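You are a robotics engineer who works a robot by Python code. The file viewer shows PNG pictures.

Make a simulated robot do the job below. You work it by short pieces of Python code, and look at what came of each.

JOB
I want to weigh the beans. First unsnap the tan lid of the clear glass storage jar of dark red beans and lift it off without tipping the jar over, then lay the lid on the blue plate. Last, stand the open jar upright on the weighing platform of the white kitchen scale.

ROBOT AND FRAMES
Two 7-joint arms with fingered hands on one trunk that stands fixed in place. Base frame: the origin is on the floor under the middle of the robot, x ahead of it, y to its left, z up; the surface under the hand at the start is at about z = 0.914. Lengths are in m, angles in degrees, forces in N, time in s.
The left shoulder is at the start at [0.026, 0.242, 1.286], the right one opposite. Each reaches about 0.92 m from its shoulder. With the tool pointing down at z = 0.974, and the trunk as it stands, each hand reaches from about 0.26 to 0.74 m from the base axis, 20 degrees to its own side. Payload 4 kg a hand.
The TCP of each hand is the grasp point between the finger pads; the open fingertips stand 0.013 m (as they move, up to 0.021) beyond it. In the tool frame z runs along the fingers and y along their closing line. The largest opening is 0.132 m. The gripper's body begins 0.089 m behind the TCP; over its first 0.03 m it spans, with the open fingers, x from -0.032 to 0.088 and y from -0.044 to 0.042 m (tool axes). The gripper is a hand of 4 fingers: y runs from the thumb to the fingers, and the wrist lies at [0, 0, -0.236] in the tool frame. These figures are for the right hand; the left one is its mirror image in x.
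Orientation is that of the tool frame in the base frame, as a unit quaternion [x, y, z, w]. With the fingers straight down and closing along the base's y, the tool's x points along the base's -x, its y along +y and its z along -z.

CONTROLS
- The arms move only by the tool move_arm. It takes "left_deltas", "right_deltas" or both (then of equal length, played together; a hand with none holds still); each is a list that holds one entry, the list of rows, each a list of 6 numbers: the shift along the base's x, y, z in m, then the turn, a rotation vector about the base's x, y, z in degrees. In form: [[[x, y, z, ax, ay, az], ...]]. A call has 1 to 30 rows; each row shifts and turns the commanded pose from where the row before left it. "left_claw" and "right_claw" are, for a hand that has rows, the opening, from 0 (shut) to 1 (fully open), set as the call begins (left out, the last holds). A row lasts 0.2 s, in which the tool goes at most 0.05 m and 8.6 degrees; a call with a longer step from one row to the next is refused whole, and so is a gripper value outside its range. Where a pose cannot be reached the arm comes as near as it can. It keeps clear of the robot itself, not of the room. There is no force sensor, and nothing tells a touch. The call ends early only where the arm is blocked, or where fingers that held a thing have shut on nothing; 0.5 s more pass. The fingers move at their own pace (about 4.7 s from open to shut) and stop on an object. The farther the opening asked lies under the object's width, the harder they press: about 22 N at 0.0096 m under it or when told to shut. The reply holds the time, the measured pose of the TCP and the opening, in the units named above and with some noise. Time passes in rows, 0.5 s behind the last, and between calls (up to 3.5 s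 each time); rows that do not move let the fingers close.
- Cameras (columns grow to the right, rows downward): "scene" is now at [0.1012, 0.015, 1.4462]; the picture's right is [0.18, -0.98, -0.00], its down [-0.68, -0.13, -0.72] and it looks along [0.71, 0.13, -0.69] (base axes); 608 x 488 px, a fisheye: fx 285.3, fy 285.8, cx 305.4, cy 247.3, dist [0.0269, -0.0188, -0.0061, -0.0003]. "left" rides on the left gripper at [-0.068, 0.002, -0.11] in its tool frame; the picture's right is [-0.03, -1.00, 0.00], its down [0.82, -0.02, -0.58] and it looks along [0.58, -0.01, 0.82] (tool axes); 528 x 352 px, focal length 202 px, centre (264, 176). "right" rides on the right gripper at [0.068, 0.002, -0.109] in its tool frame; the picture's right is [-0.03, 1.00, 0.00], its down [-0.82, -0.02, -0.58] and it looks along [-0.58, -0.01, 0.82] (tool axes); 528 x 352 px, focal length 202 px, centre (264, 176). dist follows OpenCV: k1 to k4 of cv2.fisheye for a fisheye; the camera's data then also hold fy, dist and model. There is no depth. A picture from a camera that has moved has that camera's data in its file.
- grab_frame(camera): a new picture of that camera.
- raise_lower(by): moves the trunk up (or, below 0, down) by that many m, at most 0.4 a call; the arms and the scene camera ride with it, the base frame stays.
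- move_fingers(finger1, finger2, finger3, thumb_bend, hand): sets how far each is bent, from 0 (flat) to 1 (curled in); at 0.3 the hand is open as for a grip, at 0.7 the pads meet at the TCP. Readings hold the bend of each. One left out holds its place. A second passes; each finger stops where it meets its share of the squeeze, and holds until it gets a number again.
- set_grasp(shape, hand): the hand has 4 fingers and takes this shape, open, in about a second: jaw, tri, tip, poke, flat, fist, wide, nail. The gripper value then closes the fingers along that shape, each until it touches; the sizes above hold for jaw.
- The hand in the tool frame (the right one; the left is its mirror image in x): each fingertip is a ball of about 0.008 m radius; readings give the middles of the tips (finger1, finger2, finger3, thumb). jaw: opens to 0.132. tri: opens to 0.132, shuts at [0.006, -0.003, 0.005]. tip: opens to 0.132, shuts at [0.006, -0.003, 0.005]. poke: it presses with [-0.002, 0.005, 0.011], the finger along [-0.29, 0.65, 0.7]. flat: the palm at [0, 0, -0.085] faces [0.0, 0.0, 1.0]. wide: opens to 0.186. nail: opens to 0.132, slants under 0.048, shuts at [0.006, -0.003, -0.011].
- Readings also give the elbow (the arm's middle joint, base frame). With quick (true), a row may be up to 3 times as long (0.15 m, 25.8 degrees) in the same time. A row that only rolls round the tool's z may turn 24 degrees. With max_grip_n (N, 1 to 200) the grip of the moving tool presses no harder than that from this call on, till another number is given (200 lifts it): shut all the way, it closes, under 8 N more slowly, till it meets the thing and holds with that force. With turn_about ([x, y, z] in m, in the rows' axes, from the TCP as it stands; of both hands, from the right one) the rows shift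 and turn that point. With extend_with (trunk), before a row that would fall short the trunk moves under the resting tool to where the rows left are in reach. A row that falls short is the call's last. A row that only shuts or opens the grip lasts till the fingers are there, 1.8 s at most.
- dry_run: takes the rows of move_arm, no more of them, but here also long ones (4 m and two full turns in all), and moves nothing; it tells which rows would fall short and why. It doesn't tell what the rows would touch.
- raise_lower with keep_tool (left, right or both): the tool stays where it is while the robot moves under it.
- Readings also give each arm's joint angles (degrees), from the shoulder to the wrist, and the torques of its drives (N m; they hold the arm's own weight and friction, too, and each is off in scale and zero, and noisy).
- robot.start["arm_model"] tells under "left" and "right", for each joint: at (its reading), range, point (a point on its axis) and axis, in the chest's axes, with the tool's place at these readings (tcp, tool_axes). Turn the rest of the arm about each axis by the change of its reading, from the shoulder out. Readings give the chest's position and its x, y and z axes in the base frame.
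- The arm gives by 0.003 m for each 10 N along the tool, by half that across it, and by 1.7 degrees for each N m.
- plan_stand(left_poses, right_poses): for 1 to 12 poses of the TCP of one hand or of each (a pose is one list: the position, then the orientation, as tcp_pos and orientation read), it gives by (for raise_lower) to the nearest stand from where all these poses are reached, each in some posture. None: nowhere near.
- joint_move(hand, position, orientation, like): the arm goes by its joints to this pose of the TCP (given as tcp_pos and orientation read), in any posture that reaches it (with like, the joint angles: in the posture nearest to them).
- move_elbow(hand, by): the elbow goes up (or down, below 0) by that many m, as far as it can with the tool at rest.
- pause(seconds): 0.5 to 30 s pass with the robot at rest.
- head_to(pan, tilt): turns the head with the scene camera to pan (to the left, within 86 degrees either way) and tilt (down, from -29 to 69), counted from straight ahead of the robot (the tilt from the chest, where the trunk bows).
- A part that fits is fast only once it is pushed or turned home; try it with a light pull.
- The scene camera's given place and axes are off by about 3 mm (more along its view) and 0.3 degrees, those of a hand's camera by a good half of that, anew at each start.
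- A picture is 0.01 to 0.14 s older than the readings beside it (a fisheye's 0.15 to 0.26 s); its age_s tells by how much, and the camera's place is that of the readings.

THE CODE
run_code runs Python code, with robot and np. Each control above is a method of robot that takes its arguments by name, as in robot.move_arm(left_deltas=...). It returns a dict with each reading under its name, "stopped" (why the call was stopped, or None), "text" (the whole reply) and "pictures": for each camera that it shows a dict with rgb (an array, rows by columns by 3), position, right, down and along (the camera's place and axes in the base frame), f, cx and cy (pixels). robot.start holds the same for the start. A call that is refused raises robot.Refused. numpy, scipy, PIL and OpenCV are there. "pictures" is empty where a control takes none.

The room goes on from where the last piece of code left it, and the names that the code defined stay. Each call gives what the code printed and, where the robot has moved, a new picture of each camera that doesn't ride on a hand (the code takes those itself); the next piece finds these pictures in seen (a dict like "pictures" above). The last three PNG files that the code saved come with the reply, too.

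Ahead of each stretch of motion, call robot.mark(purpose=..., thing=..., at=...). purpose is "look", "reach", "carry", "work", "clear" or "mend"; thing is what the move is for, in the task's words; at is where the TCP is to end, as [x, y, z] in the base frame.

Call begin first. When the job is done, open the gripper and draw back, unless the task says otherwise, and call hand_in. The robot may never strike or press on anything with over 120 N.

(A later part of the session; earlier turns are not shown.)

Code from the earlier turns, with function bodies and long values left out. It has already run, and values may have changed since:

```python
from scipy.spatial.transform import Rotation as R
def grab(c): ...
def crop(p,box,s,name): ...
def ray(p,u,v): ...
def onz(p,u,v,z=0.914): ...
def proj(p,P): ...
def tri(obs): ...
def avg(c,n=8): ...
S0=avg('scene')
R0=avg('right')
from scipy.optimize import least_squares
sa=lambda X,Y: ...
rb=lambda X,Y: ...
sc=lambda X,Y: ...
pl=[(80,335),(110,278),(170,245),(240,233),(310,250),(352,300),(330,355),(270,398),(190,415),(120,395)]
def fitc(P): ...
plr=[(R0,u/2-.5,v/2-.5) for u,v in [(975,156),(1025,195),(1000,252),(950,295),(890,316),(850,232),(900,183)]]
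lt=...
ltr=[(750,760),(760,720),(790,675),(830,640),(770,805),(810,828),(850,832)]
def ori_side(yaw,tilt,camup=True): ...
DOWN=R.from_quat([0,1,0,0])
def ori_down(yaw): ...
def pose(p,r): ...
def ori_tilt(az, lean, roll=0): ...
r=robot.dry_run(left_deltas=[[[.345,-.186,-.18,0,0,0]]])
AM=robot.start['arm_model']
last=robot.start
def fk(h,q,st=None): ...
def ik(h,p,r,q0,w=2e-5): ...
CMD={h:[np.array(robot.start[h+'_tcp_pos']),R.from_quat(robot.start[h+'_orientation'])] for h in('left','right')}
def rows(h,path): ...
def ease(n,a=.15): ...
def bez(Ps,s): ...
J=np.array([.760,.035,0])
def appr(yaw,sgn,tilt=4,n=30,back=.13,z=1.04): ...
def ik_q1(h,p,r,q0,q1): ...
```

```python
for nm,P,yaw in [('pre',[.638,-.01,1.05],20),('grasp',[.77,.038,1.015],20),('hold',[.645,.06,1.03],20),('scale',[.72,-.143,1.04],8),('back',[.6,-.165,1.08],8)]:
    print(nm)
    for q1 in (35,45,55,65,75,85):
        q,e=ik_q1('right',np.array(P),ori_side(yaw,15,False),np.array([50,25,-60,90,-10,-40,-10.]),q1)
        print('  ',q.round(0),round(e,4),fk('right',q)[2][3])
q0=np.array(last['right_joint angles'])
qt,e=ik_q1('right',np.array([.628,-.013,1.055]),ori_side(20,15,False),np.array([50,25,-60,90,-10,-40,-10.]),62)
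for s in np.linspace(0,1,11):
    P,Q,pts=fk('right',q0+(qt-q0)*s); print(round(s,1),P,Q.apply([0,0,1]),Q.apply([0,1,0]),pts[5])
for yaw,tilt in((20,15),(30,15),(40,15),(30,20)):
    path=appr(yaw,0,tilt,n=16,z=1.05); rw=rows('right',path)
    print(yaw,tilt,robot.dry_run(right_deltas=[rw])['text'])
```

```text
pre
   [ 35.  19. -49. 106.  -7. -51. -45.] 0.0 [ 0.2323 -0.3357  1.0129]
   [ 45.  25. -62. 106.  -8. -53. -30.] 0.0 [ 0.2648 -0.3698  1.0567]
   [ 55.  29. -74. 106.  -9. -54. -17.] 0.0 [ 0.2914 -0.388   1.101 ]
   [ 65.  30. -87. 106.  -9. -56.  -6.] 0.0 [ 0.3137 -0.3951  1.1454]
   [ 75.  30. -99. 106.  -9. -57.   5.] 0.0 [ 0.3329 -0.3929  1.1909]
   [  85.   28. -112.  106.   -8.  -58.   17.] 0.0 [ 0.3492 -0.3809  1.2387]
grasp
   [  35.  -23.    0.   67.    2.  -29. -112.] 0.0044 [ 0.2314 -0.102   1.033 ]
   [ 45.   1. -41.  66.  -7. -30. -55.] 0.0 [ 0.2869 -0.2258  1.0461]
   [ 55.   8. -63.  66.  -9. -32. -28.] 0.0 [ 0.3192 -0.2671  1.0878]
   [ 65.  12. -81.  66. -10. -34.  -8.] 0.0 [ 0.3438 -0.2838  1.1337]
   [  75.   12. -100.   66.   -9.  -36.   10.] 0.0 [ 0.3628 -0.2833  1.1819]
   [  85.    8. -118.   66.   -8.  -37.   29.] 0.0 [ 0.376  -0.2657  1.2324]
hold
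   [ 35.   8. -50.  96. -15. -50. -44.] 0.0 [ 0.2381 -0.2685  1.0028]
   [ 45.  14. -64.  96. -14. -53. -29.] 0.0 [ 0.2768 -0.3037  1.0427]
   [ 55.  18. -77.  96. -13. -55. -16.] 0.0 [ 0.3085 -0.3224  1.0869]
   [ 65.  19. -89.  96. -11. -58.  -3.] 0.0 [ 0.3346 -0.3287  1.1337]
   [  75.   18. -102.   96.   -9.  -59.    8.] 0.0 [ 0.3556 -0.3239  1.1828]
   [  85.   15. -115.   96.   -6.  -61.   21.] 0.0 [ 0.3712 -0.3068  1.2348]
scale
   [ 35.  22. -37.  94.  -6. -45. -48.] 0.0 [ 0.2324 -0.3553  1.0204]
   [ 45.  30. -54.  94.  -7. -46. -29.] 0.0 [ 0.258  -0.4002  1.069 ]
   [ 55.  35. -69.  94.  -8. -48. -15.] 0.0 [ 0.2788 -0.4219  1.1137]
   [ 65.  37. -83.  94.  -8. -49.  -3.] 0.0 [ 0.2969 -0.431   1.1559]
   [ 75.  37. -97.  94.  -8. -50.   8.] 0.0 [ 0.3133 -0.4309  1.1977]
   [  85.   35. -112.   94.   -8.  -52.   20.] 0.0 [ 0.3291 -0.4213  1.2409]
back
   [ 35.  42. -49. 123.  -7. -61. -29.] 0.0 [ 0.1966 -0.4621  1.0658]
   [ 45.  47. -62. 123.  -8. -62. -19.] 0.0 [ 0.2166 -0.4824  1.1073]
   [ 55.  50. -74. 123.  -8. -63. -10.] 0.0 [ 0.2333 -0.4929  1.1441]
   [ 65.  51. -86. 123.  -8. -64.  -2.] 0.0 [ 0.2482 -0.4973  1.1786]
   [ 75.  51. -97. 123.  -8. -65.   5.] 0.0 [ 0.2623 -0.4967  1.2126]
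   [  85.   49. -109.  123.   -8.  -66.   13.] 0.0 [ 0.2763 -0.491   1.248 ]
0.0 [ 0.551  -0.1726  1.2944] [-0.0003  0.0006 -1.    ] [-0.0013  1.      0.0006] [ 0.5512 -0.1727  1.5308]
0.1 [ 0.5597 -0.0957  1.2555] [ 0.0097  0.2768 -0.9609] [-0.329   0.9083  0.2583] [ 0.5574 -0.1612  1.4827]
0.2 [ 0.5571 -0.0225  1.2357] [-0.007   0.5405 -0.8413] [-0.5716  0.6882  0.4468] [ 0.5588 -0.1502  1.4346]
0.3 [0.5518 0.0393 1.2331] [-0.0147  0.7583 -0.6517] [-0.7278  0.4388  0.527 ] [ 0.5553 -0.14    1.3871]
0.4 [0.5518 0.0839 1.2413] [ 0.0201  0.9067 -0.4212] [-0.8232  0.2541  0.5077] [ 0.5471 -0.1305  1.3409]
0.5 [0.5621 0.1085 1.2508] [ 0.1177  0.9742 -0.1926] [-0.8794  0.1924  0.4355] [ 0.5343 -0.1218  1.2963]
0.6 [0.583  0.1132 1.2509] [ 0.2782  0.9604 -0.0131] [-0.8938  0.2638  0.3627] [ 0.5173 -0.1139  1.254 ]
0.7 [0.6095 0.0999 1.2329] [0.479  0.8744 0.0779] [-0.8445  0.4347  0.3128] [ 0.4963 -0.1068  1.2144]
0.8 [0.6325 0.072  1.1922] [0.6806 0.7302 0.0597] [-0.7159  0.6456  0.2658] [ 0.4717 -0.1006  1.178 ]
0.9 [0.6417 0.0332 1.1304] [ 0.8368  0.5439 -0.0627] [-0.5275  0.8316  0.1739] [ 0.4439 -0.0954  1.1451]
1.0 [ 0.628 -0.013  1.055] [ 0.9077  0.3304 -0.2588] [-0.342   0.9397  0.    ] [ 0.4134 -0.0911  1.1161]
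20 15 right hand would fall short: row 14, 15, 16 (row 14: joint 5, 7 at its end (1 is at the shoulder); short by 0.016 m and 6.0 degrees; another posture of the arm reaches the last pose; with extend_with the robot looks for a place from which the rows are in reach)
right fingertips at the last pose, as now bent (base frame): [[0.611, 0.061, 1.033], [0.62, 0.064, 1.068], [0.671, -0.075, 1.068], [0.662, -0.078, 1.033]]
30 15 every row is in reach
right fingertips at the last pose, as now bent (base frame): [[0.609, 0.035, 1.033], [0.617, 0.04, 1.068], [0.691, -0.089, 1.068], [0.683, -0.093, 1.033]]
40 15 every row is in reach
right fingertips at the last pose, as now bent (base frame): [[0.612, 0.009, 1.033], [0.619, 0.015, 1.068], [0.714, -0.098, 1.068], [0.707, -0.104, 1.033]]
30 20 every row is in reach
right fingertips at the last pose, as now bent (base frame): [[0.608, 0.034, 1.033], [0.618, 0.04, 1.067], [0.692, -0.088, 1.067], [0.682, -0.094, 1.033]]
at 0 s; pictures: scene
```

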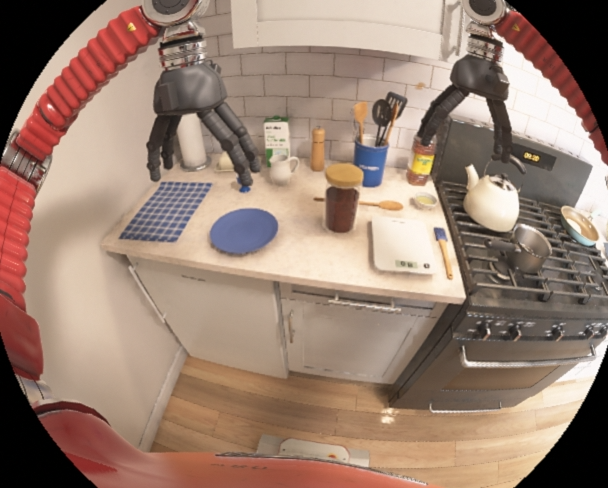

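```python
def seq(yaw,tilt,ys):
    d=np.array([np.cos(np.radians(yaw)),np.sin(np.radians(yaw)),0]); d2=np.array([np.cos(np.radians(ys)),np.sin(np.radians(ys)),0])
    return [('pre',J-.13*d+[0,0,1.05],ori_side(yaw,tilt,False)),('grasp',J+.006*d+[0,0,1.015],ori_side(yaw,tilt,False)),
     ('hold',np.array([.645,.05,1.03]),ori_side(yaw,tilt,False)),('scale',np.array([.72,-.143,1.038]),ori_side(ys,tilt,False)),('back',np.array([.72,-.143,1.09])-.11*d2,ori_side(ys,tilt,False))]
for yaw,tilt,ys in [(40,18,25),(45,20,25),(35,20,20)]:
    sq=seq(yaw,tilt,ys); print(yaw,tilt,ys)
    print(robot.dry_run(right_deltas=[rows('right',appr(yaw,0,tilt,n=16,z=1.05)+[(P,Q) for _,P,Q in sq[1:]])])['text'])
    for nm,P,Q in sq:
        print(nm)
        for q1 in (35,45,55,65,75):
            q,e=ik_q1('right',P,Q,np.array([50,30,-60,90,-130,25,130.]),q1)
            print('  ',q.round(0),round(e,4),fk('right',q)[2][3])
```

```text
40 18 25
every row is in reach
right fingertips at the last pose, as now bent (base frame): [[0.587, -0.122, 1.073], [0.597, -0.117, 1.107], [0.66, -0.252, 1.108], [0.649, -0.256, 1.073]]
pre
   [  35.   24.  -35.   98. -137.   40.   87.] 0.0 [ 0.23   -0.3698  1.0252]
   [  45.   33.  -52.   98. -141.   31.  105.] 0.0 [ 0.2528 -0.4163  1.0759]
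   [  55.   38.  -67.   98. -149.   25.  123.] 0.0 [ 0.2711 -0.4387  1.1209]
   [  65.   40.  -80.   98. -161.   21.  144.] 0.0 [ 0.2869 -0.4487  1.1625]
   [  75.   41.  -94.   98. -177.   19.  167.] 0.0 [ 0.3013 -0.4503  1.2029]
grasp
   [  35.  -17.    0.   70. -148.   42.   42.] 0.0263 [ 0.239  -0.1397  1.0215]
   [  45.   -0.  -26.   62. -133.   34.   60.] 0.0 [ 0.2899 -0.2261  1.0495]
   [  55.   11.  -54.   62. -127.   21.   83.] 0.0 [ 0.3197 -0.2876  1.0921]
   [  65.   16.  -76.   62. -134.   12.  110.] 0.0 [ 0.3413 -0.3104  1.1382]
   [  75.   17.  -96.   62. -176.    7.  168.] 0.0 [ 0.3586 -0.3139  1.1852]
hold
   [  35.   13.  -41.   95. -154.   40.   97.] 0.0 [ 0.2385 -0.3035  1.0086]
   [  45.   22.  -57.   95. -159.   34.  118.] 0.0 [ 0.2716 -0.3485  1.053 ]
   [  55.   26.  -71.   95. -167.   31.  138.] 0.0 [ 0.2979 -0.3718  1.0984]
   [  65.   28.  -84.   95. -175.   29.  157.] 0.0 [ 0.3198 -0.3815  1.1438]
   [  75.   28.  -98.   95. -184.   29.  176.] 0.0 [ 0.3384 -0.3806  1.1899]
scale
   [  35.   24.  -30.   91. -149.   37.   96.] 0.0 [ 0.2301 -0.3745  1.0277]
   [  45.   35.  -49.   91. -155.   30.  120.] 0.0 [ 0.2495 -0.4262  1.0808]
   [  55.   40.  -65.   91. -163.   27.  140.] 0.0 [ 0.2657 -0.449   1.1256]
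   [  65.   42.  -80.   91. -173.   25.  159.] 0.0 [ 0.2802 -0.4588  1.166 ]
   [  75.   43.  -95.   91. -183.   25.  178.] 0.0 [ 0.2941 -0.4601  1.2047]
back
   [  35.   50.  -40.  116. -154.   39.  126.] 0.0 [ 0.1793 -0.5012  1.098 ]
   [  45.   56.  -54.  116. -160.   35.  139.] 0.0 [ 0.1904 -0.5207  1.1398]
   [  55.   59.  -67.  116. -166.   34.  150.] 0.0 [ 0.1999 -0.5303  1.1731]
   [  65.   60.  -79.  116. -171.   32.  161.] 0.0 [ 0.2085 -0.5348  1.2021]
   [  75.   61.  -91.  116. -177.   32.  171.] 0.0 [ 0.217  -0.536   1.2293]
45 20 25
every row is in reach
right fingertips at the last pose, as now bent (base frame): [[0.586, -0.122, 1.073], [0.598, -0.117, 1.107], [0.66, -0.251, 1.107], [0.649, -0.256, 1.073]]
pre
   [  35.   20.  -28.   94. -126.   46.   71.] 0.0 [ 0.2349 -0.3527  1.0214]
   [  45.   32.  -47.   94. -123.   33.   85.] 0.0 [ 0.2557 -0.4121  1.0755]
   [  55.   38.  -63.   94. -125.   24.   97.] 0.0 [ 0.2722 -0.4384  1.1222]
   [  65.   41.  -78.   94. -131.   17.  113.] 0.0 [ 0.2864 -0.4504  1.1644]
   [  75.   41.  -92.   94. -149.   12.  138.] 0.0 [ 0.2995 -0.4533  1.2047]
grasp
   [  35.  -16.    0.   71. -145.   46.   39.] 0.0366 [ 0.24   -0.1456  1.0201]
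   [  45.   -9.   -8.   58. -135.   46.   42.] 0.0 [ 0.2887 -0.1838  1.0548]
   [  55.   10.  -49.   58. -112.   27.   63.] 0.0 [ 0.3217 -0.279   1.0934]
   [  65.   15.  -73.   58. -100.   15.   72.] 0.0 [ 0.3427 -0.3066  1.1395]
   [ 75.  16. -94.  58. -85.   5.  75.] 0.0 [ 0.3592 -0.3124  1.1862]
hold
   [  35.   12.  -37.   93. -143.   43.   84.] 0.0 [ 0.2404 -0.296   1.0085]
   [  45.   21.  -53.   93. -145.   34.  102.] 0.0 [ 0.2728 -0.3477  1.0539]
   [  55.   26.  -68.   93. -151.   28.  121.] 0.0 [ 0.298 -0.374  1.1  ]
   [  65.   29.  -82.   93. -160.   24.  141.] 0.0 [ 0.3187 -0.3857  1.1457]
   [  75.   29.  -96.   93. -174.   22.  165.] 0.0 [ 0.3363 -0.3863  1.1916]
scale
   [  35.   23.  -27.   91. -148.   41.   94.] 0.0 [ 0.2323 -0.3662  1.0253]
   [  45.   34.  -48.   91. -152.   33.  116.] 0.0 [ 0.2514 -0.4227  1.0798]
   [  55.   40.  -64.   91. -158.   29.  134.] 0.0 [ 0.2672 -0.4471  1.1254]
   [  65.   42.  -79.   91. -166.   26.  152.] 0.0 [ 0.2812 -0.4578  1.1663]
   [  75.   43.  -93.   91. -176.   25.  170.] 0.0 [ 0.2945 -0.4599  1.2053]
back
   [  35.   49.  -39.  116. -151.   42.  122.] 0.0 [ 0.1823 -0.497   1.0946]
   [  45.   55.  -53.  116. -156.   38.  135.] 0.0 [ 0.1928 -0.5184  1.1382]
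   [  55.   58.  -65.  116. -161.   35.  146.] 0.0 [ 0.2018 -0.5289  1.1726]
   [  65.   60.  -78.  116. -165.   34.  156.] 0.0 [ 0.21   -0.5339  1.2022]
   [  75.   61.  -90.  116. -171.   33.  165.] 0.0 [ 0.2179 -0.5355  1.2298]
35 20 20
every row is in reach
right fingertips at the last pose, as now bent (base frame): [[0.589, -0.111, 1.073], [0.6, -0.107, 1.107], [0.651, -0.246, 1.107], [0.639, -0.25, 1.073]]
pre
   [  35.   23.  -37.  102. -150.   44.  100.] 0.0 [ 0.2311 -0.3615  1.0222]
   [  45.   32.  -53.  102. -154.   38.  118.] 0.0 [ 0.256  -0.4068  1.0718]
   [  55.   36.  -67.  102. -160.   34.  135.] 0.0 [ 0.2757 -0.4295  1.1172]
   [  65.   39.  -81.  102. -166.   31.  151.] 0.0 [ 0.2923 -0.4399  1.1598]
   [  75.   39.  -94.  102. -174.   30.  167.] 0.0 [ 0.3071 -0.4416  1.2015]
grasp
   [  35.  -19.   -0.   71. -157.   42.   50.] 0.0221 [ 0.237  -0.1285  1.0245]
   [  45.   -0.  -29.   64. -146.   34.   76.] 0.0 [ 0.2894 -0.2271  1.0488]
   [  55.   11.  -55.   64. -146.   25.  103.] 0.0 [ 0.3198 -0.2844  1.0915]
   [  65.   15.  -76.   64. -153.   19.  130.] 0.0 [ 0.3419 -0.3071  1.138 ]
   [  75.   16.  -95.   64. -169.   15.  163.] 0.0 [ 0.3593 -0.3112  1.1856]
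hold
   [  35.   12.  -42.   97. -164.   45.  106.] 0.0 [ 0.2392 -0.2932  1.007 ]
   [  45.   20.  -57.   97. -167.   41.  125.] 0.0 [ 0.2736 -0.3381  1.0507]
   [  55.   24.  -71.   97. -171.   39.  142.] 0.0 [ 0.3009 -0.362   1.0963]
   [  65.   26.  -84.   97. -175.   38.  158.] 0.0 [ 0.3233 -0.3723  1.1423]
   [  75.   26.  -97.   97. -180.   37.  174.] 0.0 [ 0.3419 -0.3717  1.1893]
scale
   [  35.   22.  -30.   93. -159.   43.  105.] 0.0 [ 0.2325 -0.3631  1.024 ]
   [  45.   33.  -49.   93. -162.   37.  127.] 0.0 [ 0.2534 -0.417   1.077 ]
   [  55.   39.  -65.   93. -167.   35.  144.] 0.0 [ 0.2703 -0.4411  1.1226]
   [  65.   41.  -79.   93. -172.   33.  159.] 0.0 [ 0.2851 -0.4519  1.164 ]
   [  75.   42.  -94.   93. -178.   32.  174.] 0.0 [ 0.2989 -0.4538  1.2039]
back
   [  35.   46.  -40.  119. -161.   49.  131.] 0.0 [ 0.1888 -0.4844  1.0841]
   [  45.   52.  -54.  119. -164.   46.  143.] 0.0 [ 0.2014 -0.5076  1.1287]
   [  55.   56.  -66.  119. -167.   44.  153.] 0.0 [ 0.2118 -0.5192  1.1647]
   [  65.   58.  -78.  119. -171.   43.  162.] 0.0 [ 0.2211 -0.5248  1.1963]
   [  75.   58.  -91.  119. -174.   42.  170.] 0.0 [ 0.23   -0.5264  1.2259]
at 0 s; pictures: scene
```

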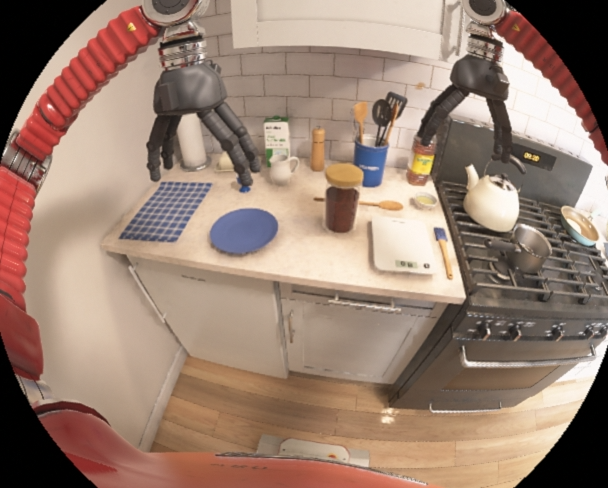

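```python
def show(r,hs):
    print('t',r['time_s'],'stopped',r['stopped'],'chest',r['chest position'])
    for h in hs:
        print(h,r[h+'_tcp_pos'],'err',np.array(r[h+'_tcp_pos'])-CMD[h][0],'rot err',np.degrees((R.from_quat(r[h+'_orientation'])*CMD[h][1].inv()).as_rotvec()).round(2),'gap',r[h+'_finger_gap'],r[h+'_bend'])
        print('  q',r[h+'_joint angles'],'tau',r[h+'_joint torques'],'elbow',r[h+'_elbow']); print('  tips',r[h+'_fingertips'])
def go(left=None,right=None,**kw):
    global last
    a={}
    if left is not None:a['left_deltas']=[rows('left',left)]
    if right is not None:a['right_deltas']=[rows('right',right)]
    r=robot.move_arm(**a,**kw); last=r
    for h,p in(('left',left),('right',right)):
        if p is not None: CMD[h]=[np.array(p[-1][0]),p[-1][1]]
    show(r,['left','right'])
    if r['stopped']: print(r['text'])
    return r
YAW,TILT=40,18
D=np.array([np.cos(np.radians(YAW)),np.sin(np.radians(YAW)),0])
P0=CMD['right'][0]; P1=J-.135*D+[0,0,1.05]
path=[(bez([P0,P0+[.02,.02,-.10],P1-.04*D+[0,0,.03],P1],s),ori_tilt(YAW*s,(90-TILT)*s)) for s in ease(15,.2)]
print(robot.dry_run(right_deltas=[rows('right',path)])['text'])
robot.mark(purpose='reach',thing='clear glass storage jar',at=[.764,.038,1.008])
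go(right=path)
R1=avg('right',6); S1=avg('scene',6)
crop(R1,(0,0,528,352),2,'a.png'); crop(S1,(270,130,470,300),5,'b.png')
```

```text
every row is in reach
right fingertips at the last pose, as now bent (base frame): [[0.607, 0.005, 1.033], [0.616, 0.012, 1.068], [0.711, -0.101, 1.068], [0.702, -0.108, 1.033]]
t 4.2 stopped None chest [0.0067, -0.0002, 1.285]
left [0.417, 0.222, 1.2666] err [ 0.0002  0.     -0.0004] rot err [0. 0. 0.] gap 0.1319 [0.3, 0.3, 0.3, 0.3]
  q [104.2, 47.0, -69.0, 108.9, -70.2, 115.1, -21.9] tau [15.98, -2.49, 6.76, -1.92, 0.37, -0.11, -0.02] elbow [0.2806, 0.4811, 1.357]
  tips [[-0.0182, 0.0737, 0.0049], [0.0175, 0.0733, 0.0044], [0.0179, -0.074, 0.0046], [-0.0182, -0.0743, 0.0047]]
right [0.6545, -0.0514, 1.0515] err [-0.0021  0.0004  0.0015] rot err [ 0.06 -0.23  0.02] gap 0.1321 [0.3, 0.3, 0.3, 0.3]
  q [60.7, 40.8, -74.8, 99.8, -156.8, 22.7, 136.1] tau [19.95, 1.71, 12.84, 7.15, -0.38, -0.99, 0.07] elbow [0.2755, -0.4468, 1.1487]
  tips [[0.0184, 0.0739, 0.0056], [-0.0173, 0.074, 0.0053], [-0.0183, -0.074, 0.0049], [0.0182, -0.0744, 0.0054]]
at 4 s; pictures: scene, a.png, b.png
```

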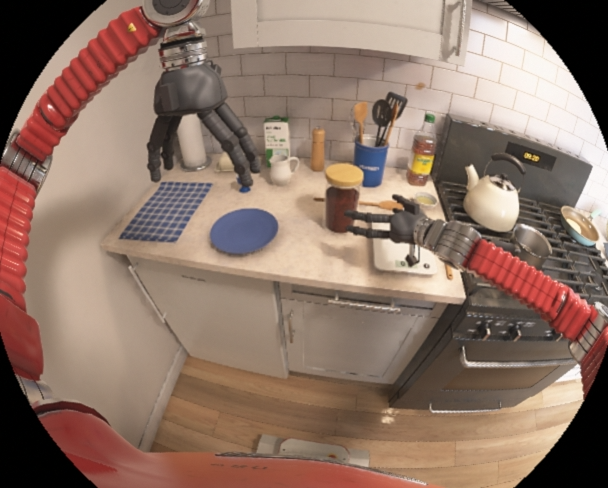

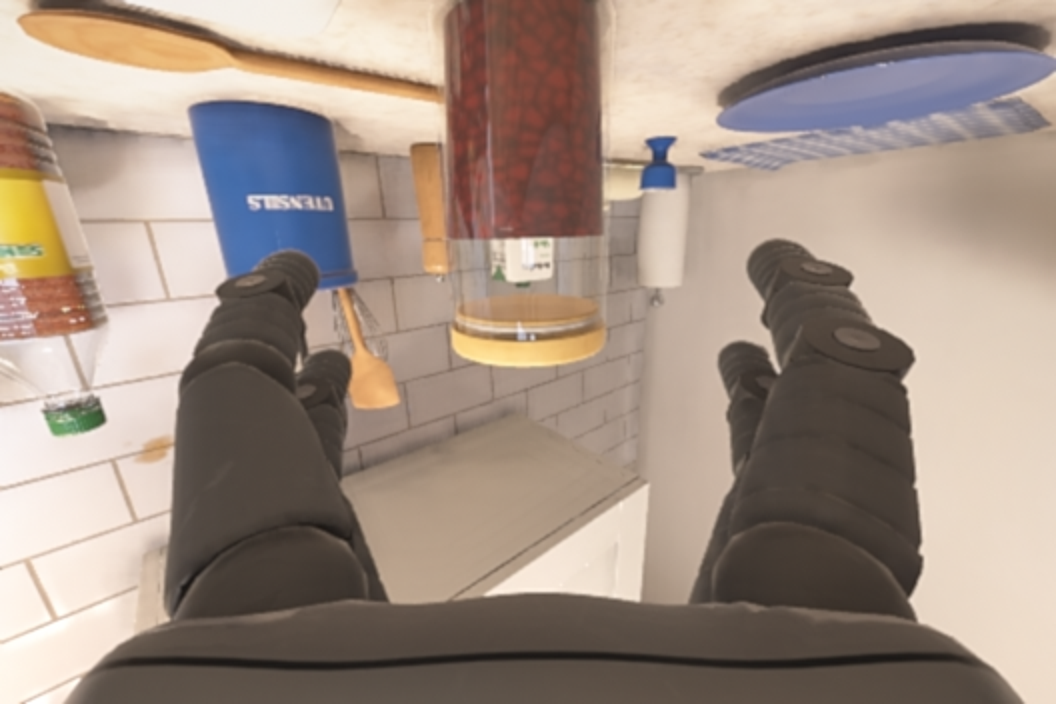

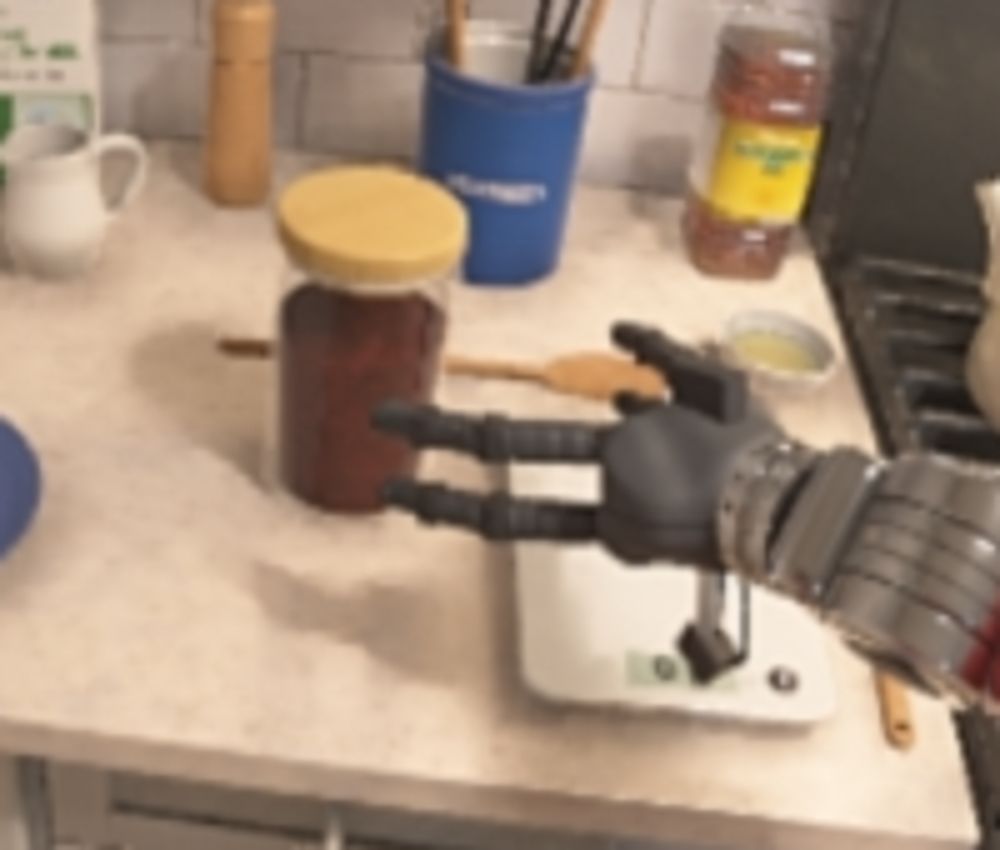

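```python
crop(R1,(214,105,314,195),10,'a.png'); crop(S1,(310,150,380,245),11,'b.png'); crop(R1,(350,0,528,80),6,'c.png')
print({k:v for k,v in R1.items() if k!='rgb'})
Tr=R.from_quat(last['right_orientation']); tp=Tr.apply(last['right_fingertips'])+last['right_tcp_pos']
print((proj(S1,tp)+.5-[270,130])*5)
```

```text
{'position': array([ 0.5572, -0.1305,  1.0196]), 'right': array([-0.6372,  0.7704,  0.0216]), 'down': array([-0.2164, -0.2057,  0.9544]), 'along': array([0.7397, 0.6035, 0.2977]), 'f': 202.0, 'cx': 264.0, 'cy': 176.0, 'age_s': 0.101}
[[404.287  499.2942]
 [397.711  427.2841]
 [634.3805 340.9905]
 [636.0841 408.4294]]
at 4 s; pictures: a.png, b.png, c.png
```

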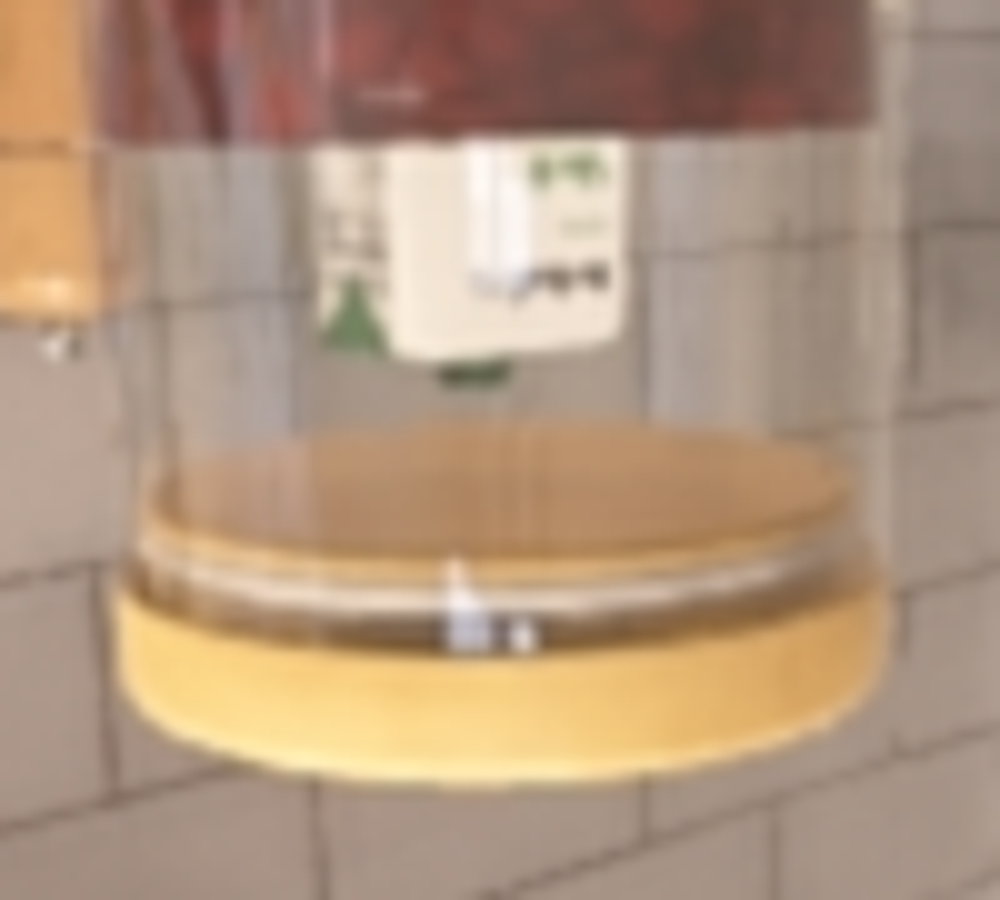

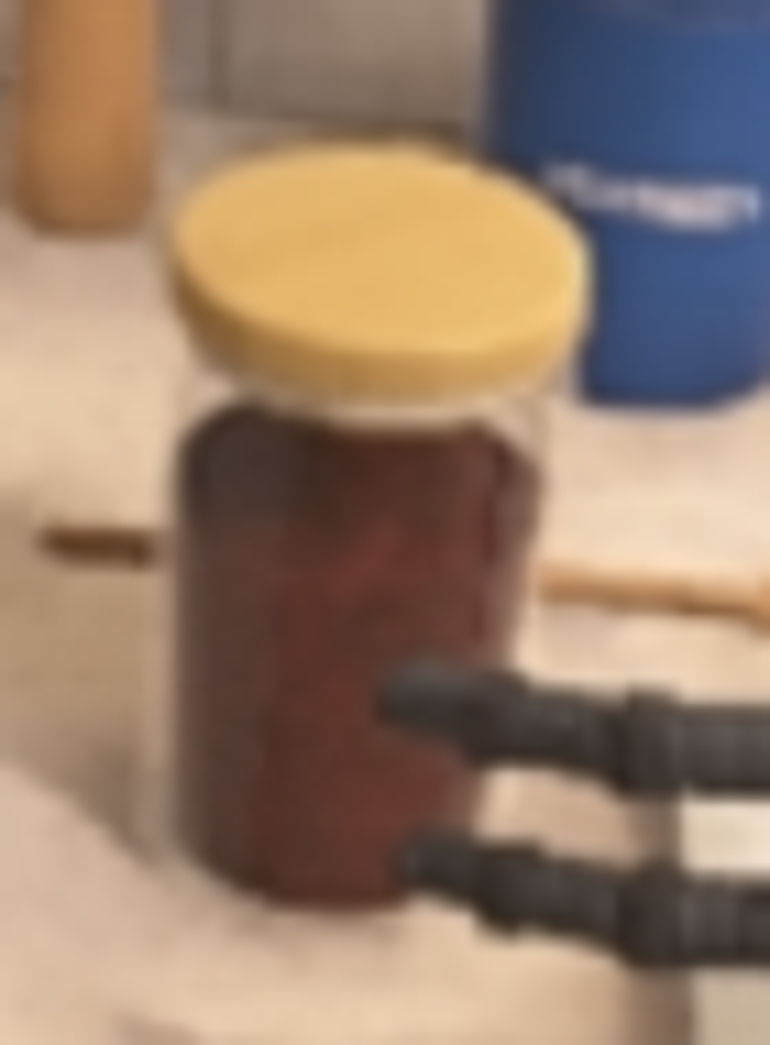

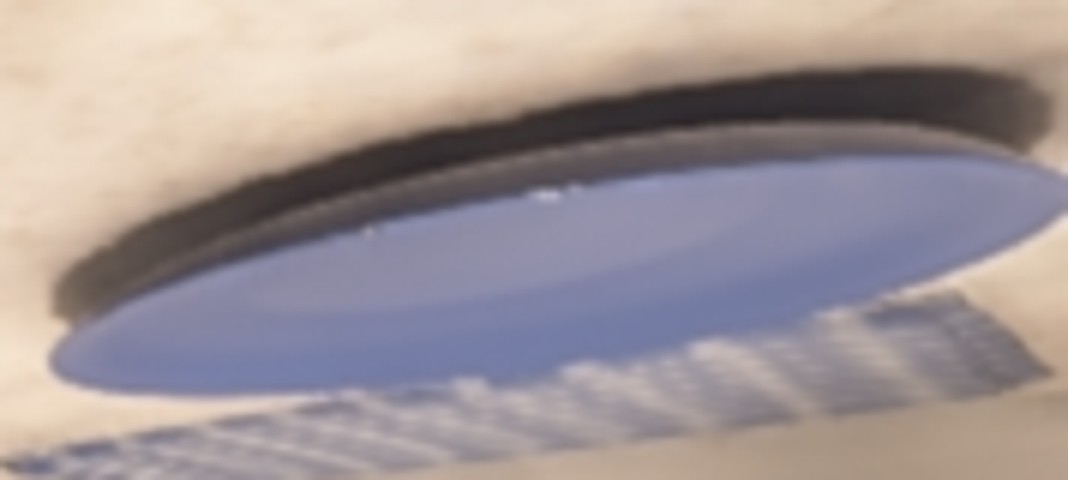

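```python
def adj(p,e):
    B=np.stack([p['right'],p['down'],p['along']],1); B2=B@R.from_rotvec(np.radians(e[:3])).as_matrix()
    q=dict(p); q['right'],q['down'],q['along']=B2.T; q['position']=np.array(p['position'])+B@(e[3:]*1e-3); return q
TH=np.linspace(0,2*np.pi,241)
def circ(c,r,z): return np.stack([c[0]+r*np.cos(TH),c[1]+r*np.sin(TH),z+0*TH],1)
def cres(p,uv,c,r,z):
    C=proj(p,circ(c,r,z)); out=[]
    for q in uv:
        i=np.argmin(np.linalg.norm((C[:-1]+C[1:])/2-q,axis=1)); t=C[i+1]-C[i]; t/=np.linalg.norm(t); d=q-C[i]; out.append(t[0]*d[1]-t[1]*d[0])
    return np.array(out)
def uvs(pts,x0,y0,s): return np.array(pts,float)/s+[x0-.5,y0-.5]
top1=uvs([(135,695),(200,738),(300,770),(400,784),(500,787),(600,782),(700,765),(800,730),(870,680)],214,105,10)
bot1=uvs([(116,582),(150,608),(200,628),(300,648),(400,657),(500,659),(600,656),(700,644),(800,618),(860,592),(890,560)],214,105,10)
plug1=uvs([(143,500),(200,530),(300,550),(500,560),(700,548),(800,520),(853,485),(750,443),(600,423),(450,421),(300,440)],214,105,10)
pl1=uvs([(48,362),(100,315),(250,262),(450,208),(650,174),(850,154),(1000,157),(1050,222),(950,275),(750,332),(550,372),(300,395),(130,391)],350,0,6)
pts=[(sc(946,463),rb(176,179)),(sc(852,454),rb(346,171)),(sc(835,288),rb(343,556)),(sc(940,200),rb(138,783))]
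tipobs=np.array([[310+435/11-.5,150+862/11-.5],[310+413/11-.5,150+695/11-.5],[270+628/5-.5,130+337/5-.5]])
bs=uvs([(140,810),(170,870),(230,905),(320,925),(420,915),(480,885),(510,840)],310,150,11); br=uvs([(620,495),(635,445),(680,402),(740,380),(795,382)],220,75,6)
def res(x):
    es,er=x[:6],x[6:12]; s0,s1,r0,r1=adj(S0,es),adj(S1,es),adj(R0,er),adj(R1,er)
    c=x[12:14];r,zt,zb,rp,zp=x[14:19];pc=x[19:21];pr,pz=x[21:23]
    o=[es[:3]/.3,es[3:]/[3,3,5],er[:3]/.2,er[3:]/[1.8,1.8,3]]
    m=[cres(s0,uvs(lt,310,150,11),c,r,zt),cres(r0,uvs(ltr,220,75,6),c,r,zt),cres(r1,top1,c,r-.0005,zt),cres(r1,bot1,c,r,zb),cres(r1,plug1,c,rp,zp),
       cres(s0,uvs(pl,190,150,4),pc,pr,pz),cres(r0,np.array([q[1:] for q in plr]),pc,pr,pz),cres(r1,pl1,pc,pr,pz),(proj(s1,tp[:3])-tipobs).ravel(),.4*cres(s0,bs,c,r,.917),.4*cres(r0,br,c,r,.917)]
    for i,(a,b) in enumerate(pts):
        X=x[23+3*i:26+3*i]; m+=[proj(s0,X)[0]-a[1:],proj(r0,X)[0]-b[1:]]
    return np.r_[np.concatenate(o),np.concatenate(m)/.5]
x0=np.r_[np.zeros(12),.76,.035,.05,1.09,1.078,.045,1.066,.668,.297,.098,1.0*.935,np.concatenate([tri(p)[0] for p in pts])]
sol=least_squares(res,x0,x_scale=np.r_[np.ones(12),np.ones(len(x0)-12)*1e-3]); x=sol.x
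print(x[:6],x[6:12]);print('lid',x[12:19]);print('plate',x[19:23]);print(x[23:].reshape(-1,3));print(np.sqrt(np.mean(sol.fun**2)))
print('sd',np.sqrt(np.diag(np.linalg.inv(sol.jac.T@sol.jac)))[12:26])
ES,ER=x[:6].copy(),x[6:12].copy()
fl=uvs([(250,295),(330,313),(450,305),(570,280),(680,245),(755,200)],350,0,6)
print('plate floor',least_squares(lambda y:cres(adj(R1,ER),fl,x[19:21],y[0],y[1]),[.06,.922]).x)
```

```text
[-0.2452  0.2785  0.0048  0.4356  0.7129  1.6552] [ 0.0325  0.2012  0.0885 -0.2368  0.6972  2.7635]
lid [0.7557 0.0324 0.0481 1.0932 1.079  0.0446 1.069 ]
plate [0.6689 0.294  0.0975 0.9358]
[[ 0.6137 -0.2065  0.9374]
 [ 0.6128 -0.1433  0.9358]
 [ 0.7827 -0.1424  0.9361]
 [ 0.9151 -0.2447  0.9425]]
0.7291143048253393
sd [0.0007 0.0009 0.0003 0.0007 0.0007 0.0005 0.0007 0.0006 0.0016 0.0005
 0.0009 0.0019 0.0013 0.0031]
plate floor [0.0496 0.9231]
at 4 s; pictures: none, as the robot has not moved
```

```python
J=np.array([.7557,.0324,0]); QR=ori_side(YAW,TILT,False)
G=J+.004*D+[0,0,1.008]; P0=CMD['right'][0]
robot.mark(purpose='reach',thing='clear glass storage jar',at=G.tolist())
go(right=[(bez([P0,(P0+G)/2-[0,0,.005],G],s),QR) for s in ease(8,.3)])
R2=avg('right',4); S2=avg('scene',4)
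crop(R2,(0,0,528,352),2,'a.png'); crop(S2,(270,130,470,300),5,'b.png')
```

```text
t 6.1 stopped None chest [0.0067, -0.0004, 1.2845]
left [0.417, 0.2217, 1.2667] err [ 0.0002 -0.0003 -0.0003] rot err [0. 0. 0.] gap 0.1319 [0.3, 0.3, 0.3, 0.3]
  q [104.3, 46.9, -69.0, 108.8, -70.1, 115.2, -21.9] tau [15.48, -2.74, 6.67, -2.14, 0.36, -0.12, -0.01] elbow [0.2806, 0.4811, 1.357]
  tips [[-0.0182, 0.0737, 0.0049], [0.0175, 0.0733, 0.0044], [0.0179, -0.074, 0.0046], [-0.0182, -0.0743, 0.0047]]
right [0.7573, 0.036, 1.0108] err [-0.0015  0.001   0.0028] rot err [-0.04 -0.17  0.13] gap 0.1321 [0.3, 0.3, 0.3, 0.3]
  q [64.0, 17.4, -75.7, 64.7, -140.4, 12.7, 115.5] tau [23.98, -0.22, 11.66, 7.34, -0.18, -1.07, 0.08] elbow [0.3362, -0.3193, 1.1319]
  tips [[0.0184, 0.0739, 0.0056], [-0.0173, 0.074, 0.0053], [-0.0183, -0.074, 0.0049], [0.0182, -0.0744, 0.0054]]
at 6 s; pictures: scene, a.png, b.png
```

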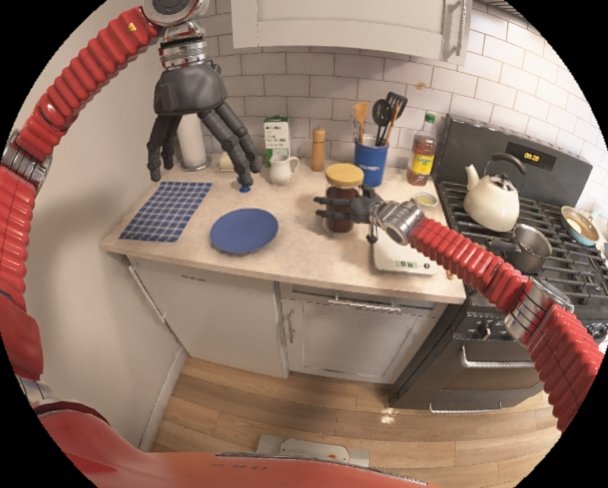

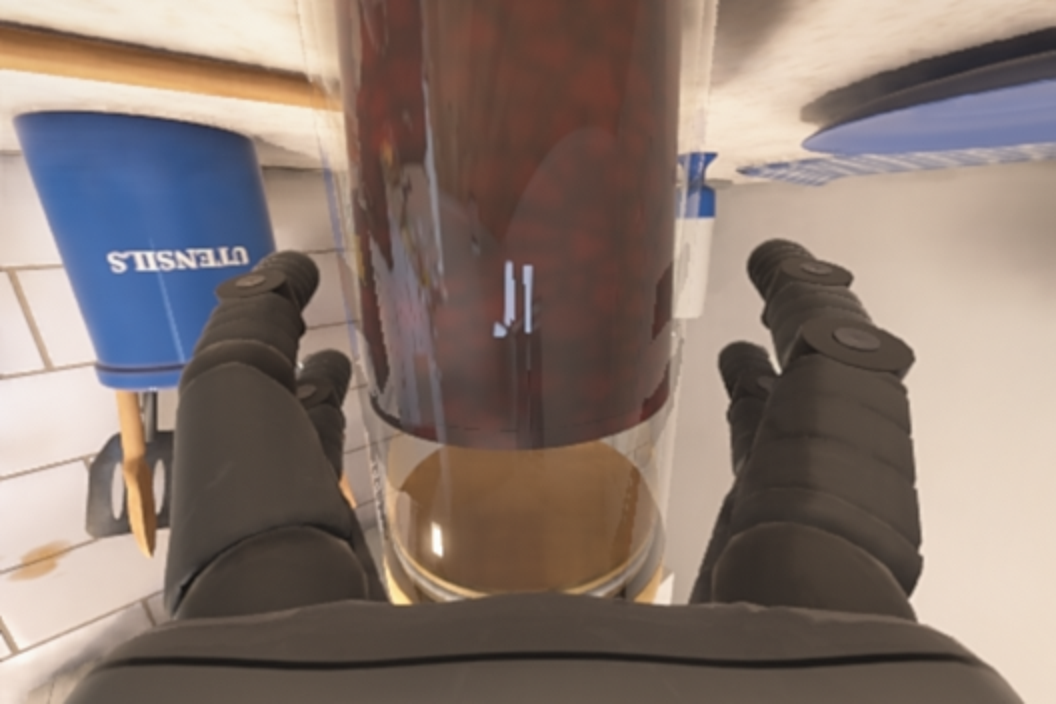

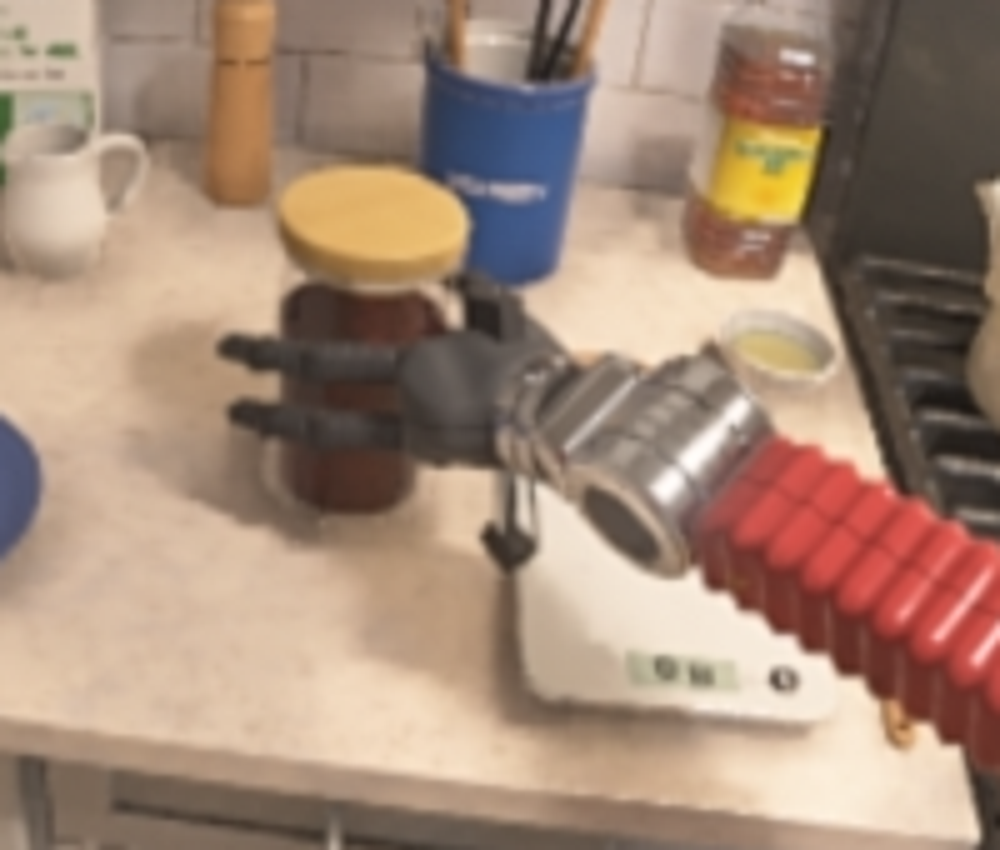

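```python
go(right=[tuple(CMD['right'])],right_claw=0.0)
R3=avg('right',4); S3=avg('scene',4)
crop(R3,(0,0,528,352),2,'a.png'); crop(S3,(270,130,470,300),5,'b.png')
```

```text
t 8.9 stopped None chest [0.0068, -0.0002, 1.2845]
left [0.417, 0.2219, 1.2666] err [ 0.0002 -0.0001 -0.0004] rot err [0. 0. 0.] gap 0.1319 [0.3, 0.3, 0.3, 0.3]
  q [104.3, 46.9, -69.0, 108.8, -70.1, 115.2, -21.9] tau [16.09, -2.44, 6.74, -1.82, 0.35, -0.12, -0.02] elbow [0.2806, 0.4811, 1.357]
  tips [[-0.0182, 0.0737, 0.0049], [0.0175, 0.0733, 0.0044], [0.0179, -0.074, 0.0046], [-0.0182, -0.0743, 0.0047]]
right [0.7568, 0.0365, 1.0096] err [-0.002   0.0015  0.0016] rot err [-0.15 -0.13  0.04] gap 0.0899 [0.44, 0.46, 0.41, 0.42]
  q [64.0, 17.2, -75.6, 64.6, -140.5, 13.0, 115.5] tau [24.04, -0.4, 11.65, 6.84, -0.23, -1.11, -0.02] elbow [0.3362, -0.3193, 1.1319]
  tips [[0.0183, 0.0508, 0.0046], [-0.018, 0.0486, 0.0052], [-0.0181, -0.0569, 0.0058], [0.0191, -0.0591, 0.0057]]
at 9 s; pictures: scene, a.png, b.png
```

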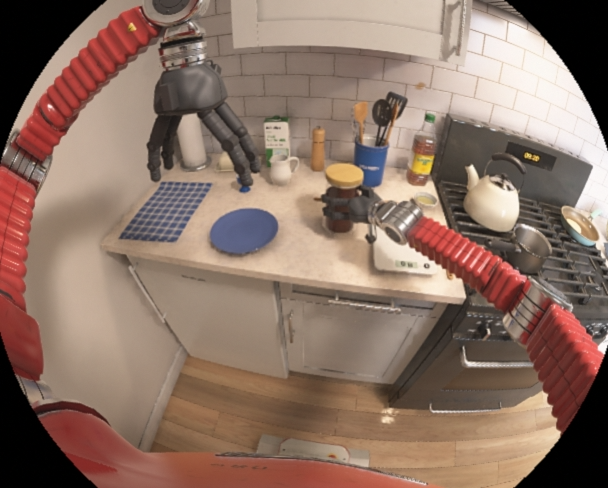

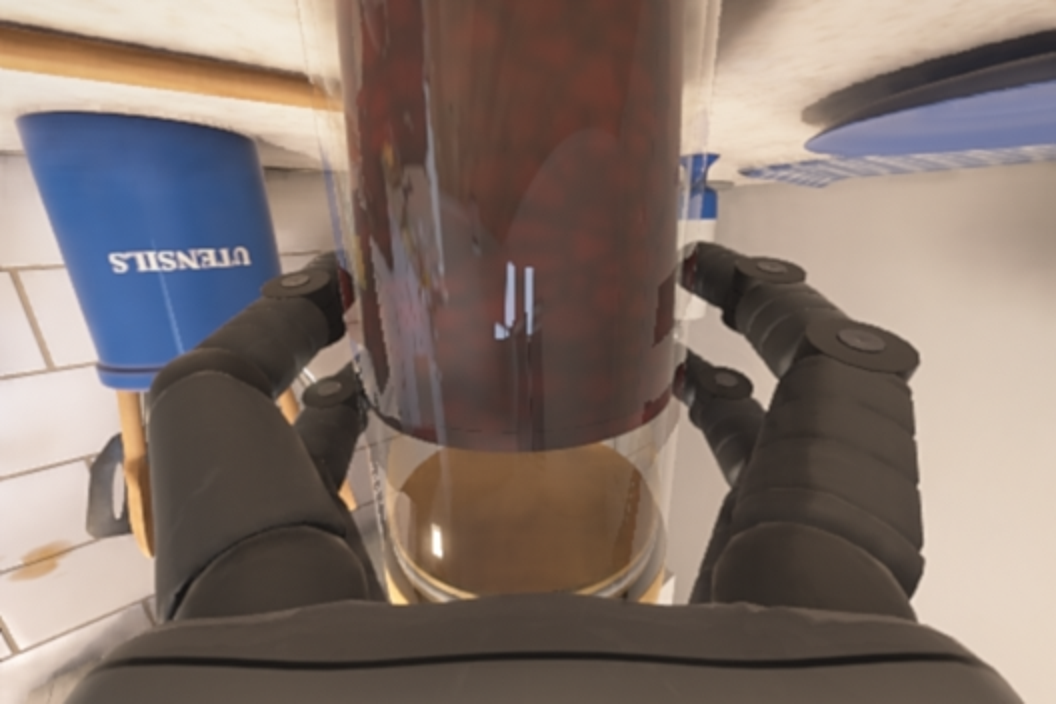

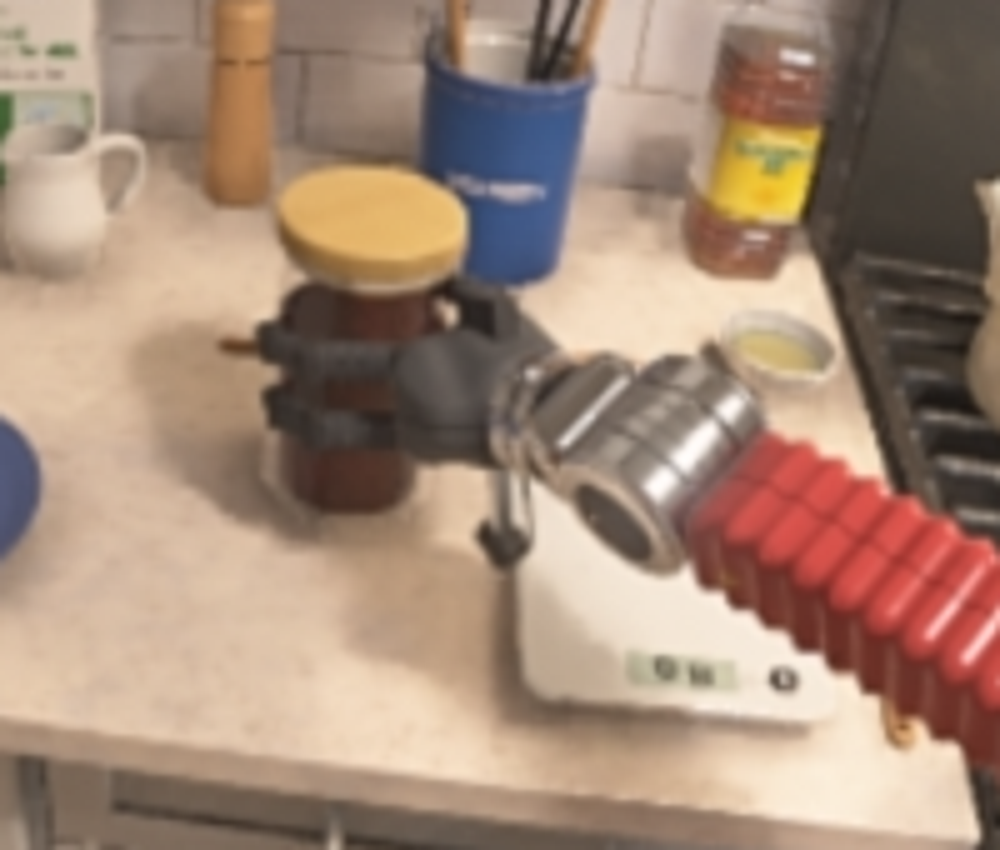

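```python
def meas(h,n=6):
    # pose of the TCP from the hand camera's data / readings, without moving
    r=[robot.grab_frame(camera=h) for _ in range(n)]
    if h+'_tcp_pos' in r[0]: return np.mean([a[h+'_tcp_pos'] for a in r],0),R.from_quat([a[h+'_orientation'] for a in r]).mean()
    return np.array(last[h+'_tcp_pos']),R.from_quat(last[h+'_orientation'])
Pg,Qg=meas('right'); print(Pg)
JAR_T=Qg.inv().apply(J+[0,0,.914]-Pg); AX_T=Qg.inv().apply([0,0,1])
H=np.array([.635,.07,0]); LY=30
lp=[(H+[0,0,1.17],ori_down(LY)),(H+[0,0,1.105],ori_down(LY)),(H+[0,0,1.16],ori_down(LY)),(np.array([.66,.25,1.12]),ori_down(LY)),(np.array([.669,.294,.94]),ori_down(LY)),(np.array([.58,.3,1.1]),ori_down(LY))]
t1=robot.dry_run(left_deltas=[rows('left',lp)])['text'];print(t1)
P0=CMD['right'][0]; P1=P0+(H-J)+[0,0,.018]
path=[(P0+[0,0,.004],QR),(P0+[0,0,.011],QR)]+[(bez([P0+[0,0,.011],P0+[0,0,.024],P1],s),QR) for s in np.sin(np.linspace(0,np.pi/2,11)[1:])]
t2=robot.dry_run(right_deltas=[rows('right',path)])['text'];print(t2)
if 'every row' in t1 and 'every row' in t2:
    robot.mark(purpose='carry',thing='clear glass storage jar',at=P1.tolist())
    go(right=path)
    R4=avg('right',4); S4=avg('scene',6)
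    crop(R4,(0,0,528,352),2,'a.png'); crop(S4,(250,150,450,320),5,'b.png')
```

```text
[0.7568 0.0365 1.0096]
every row is in reach
left fingertips at the last pose, as now bent (base frame): [[0.557, 0.373, 1.096], [0.526, 0.355, 1.096], [0.6, 0.227, 1.096], [0.631, 0.245, 1.096]]
every row is in reach
right fingertips at the last pose, as now bent (base frame): [[0.603, 0.112, 1.01], [0.614, 0.117, 1.044], [0.682, 0.037, 1.044], [0.674, 0.027, 1.009]]
t 12.4 stopped None chest [0.0087, -0.0003, 1.286]
left [0.4166, 0.2228, 1.2661] err [-0.0002  0.0008 -0.0009] rot err [0. 0. 0.] gap 0.1319 [0.3, 0.3, 0.3, 0.3]
  q [104.3, 47.0, -69.0, 108.8, -70.1, 115.2, -21.9] tau [16.1, -2.77, 6.7, -1.67, 0.36, -0.09, -0.02] elbow [0.2811, 0.4823, 1.3579]
  tips [[-0.0182, 0.0737, 0.0049], [0.0175, 0.0733, 0.0044], [0.0179, -0.074, 0.0046], [-0.0182, -0.0743, 0.0047]]
right [0.6363, 0.0733, 1.028] err [-0.0018  0.0007  0.002 ] rot err [-0.03  0.01  0.04] gap 0.0894 [0.44, 0.46, 0.4, 0.42]
  q [44.9, 19.2, -58.1, 95.4, -164.0, 35.9, 121.5] tau [26.65, -2.01, 16.49, 15.08, -1.09, -3.84, 0.07] elbow [0.2741, -0.3327, 1.0485]
  tips [[0.0187, 0.0503, 0.0053], [-0.018, 0.0486, 0.0052], [-0.0181, -0.0569, 0.0058], [0.0191, -0.0591, 0.0057]]
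at 12 s; pictures: scene, a.png, b.png
```

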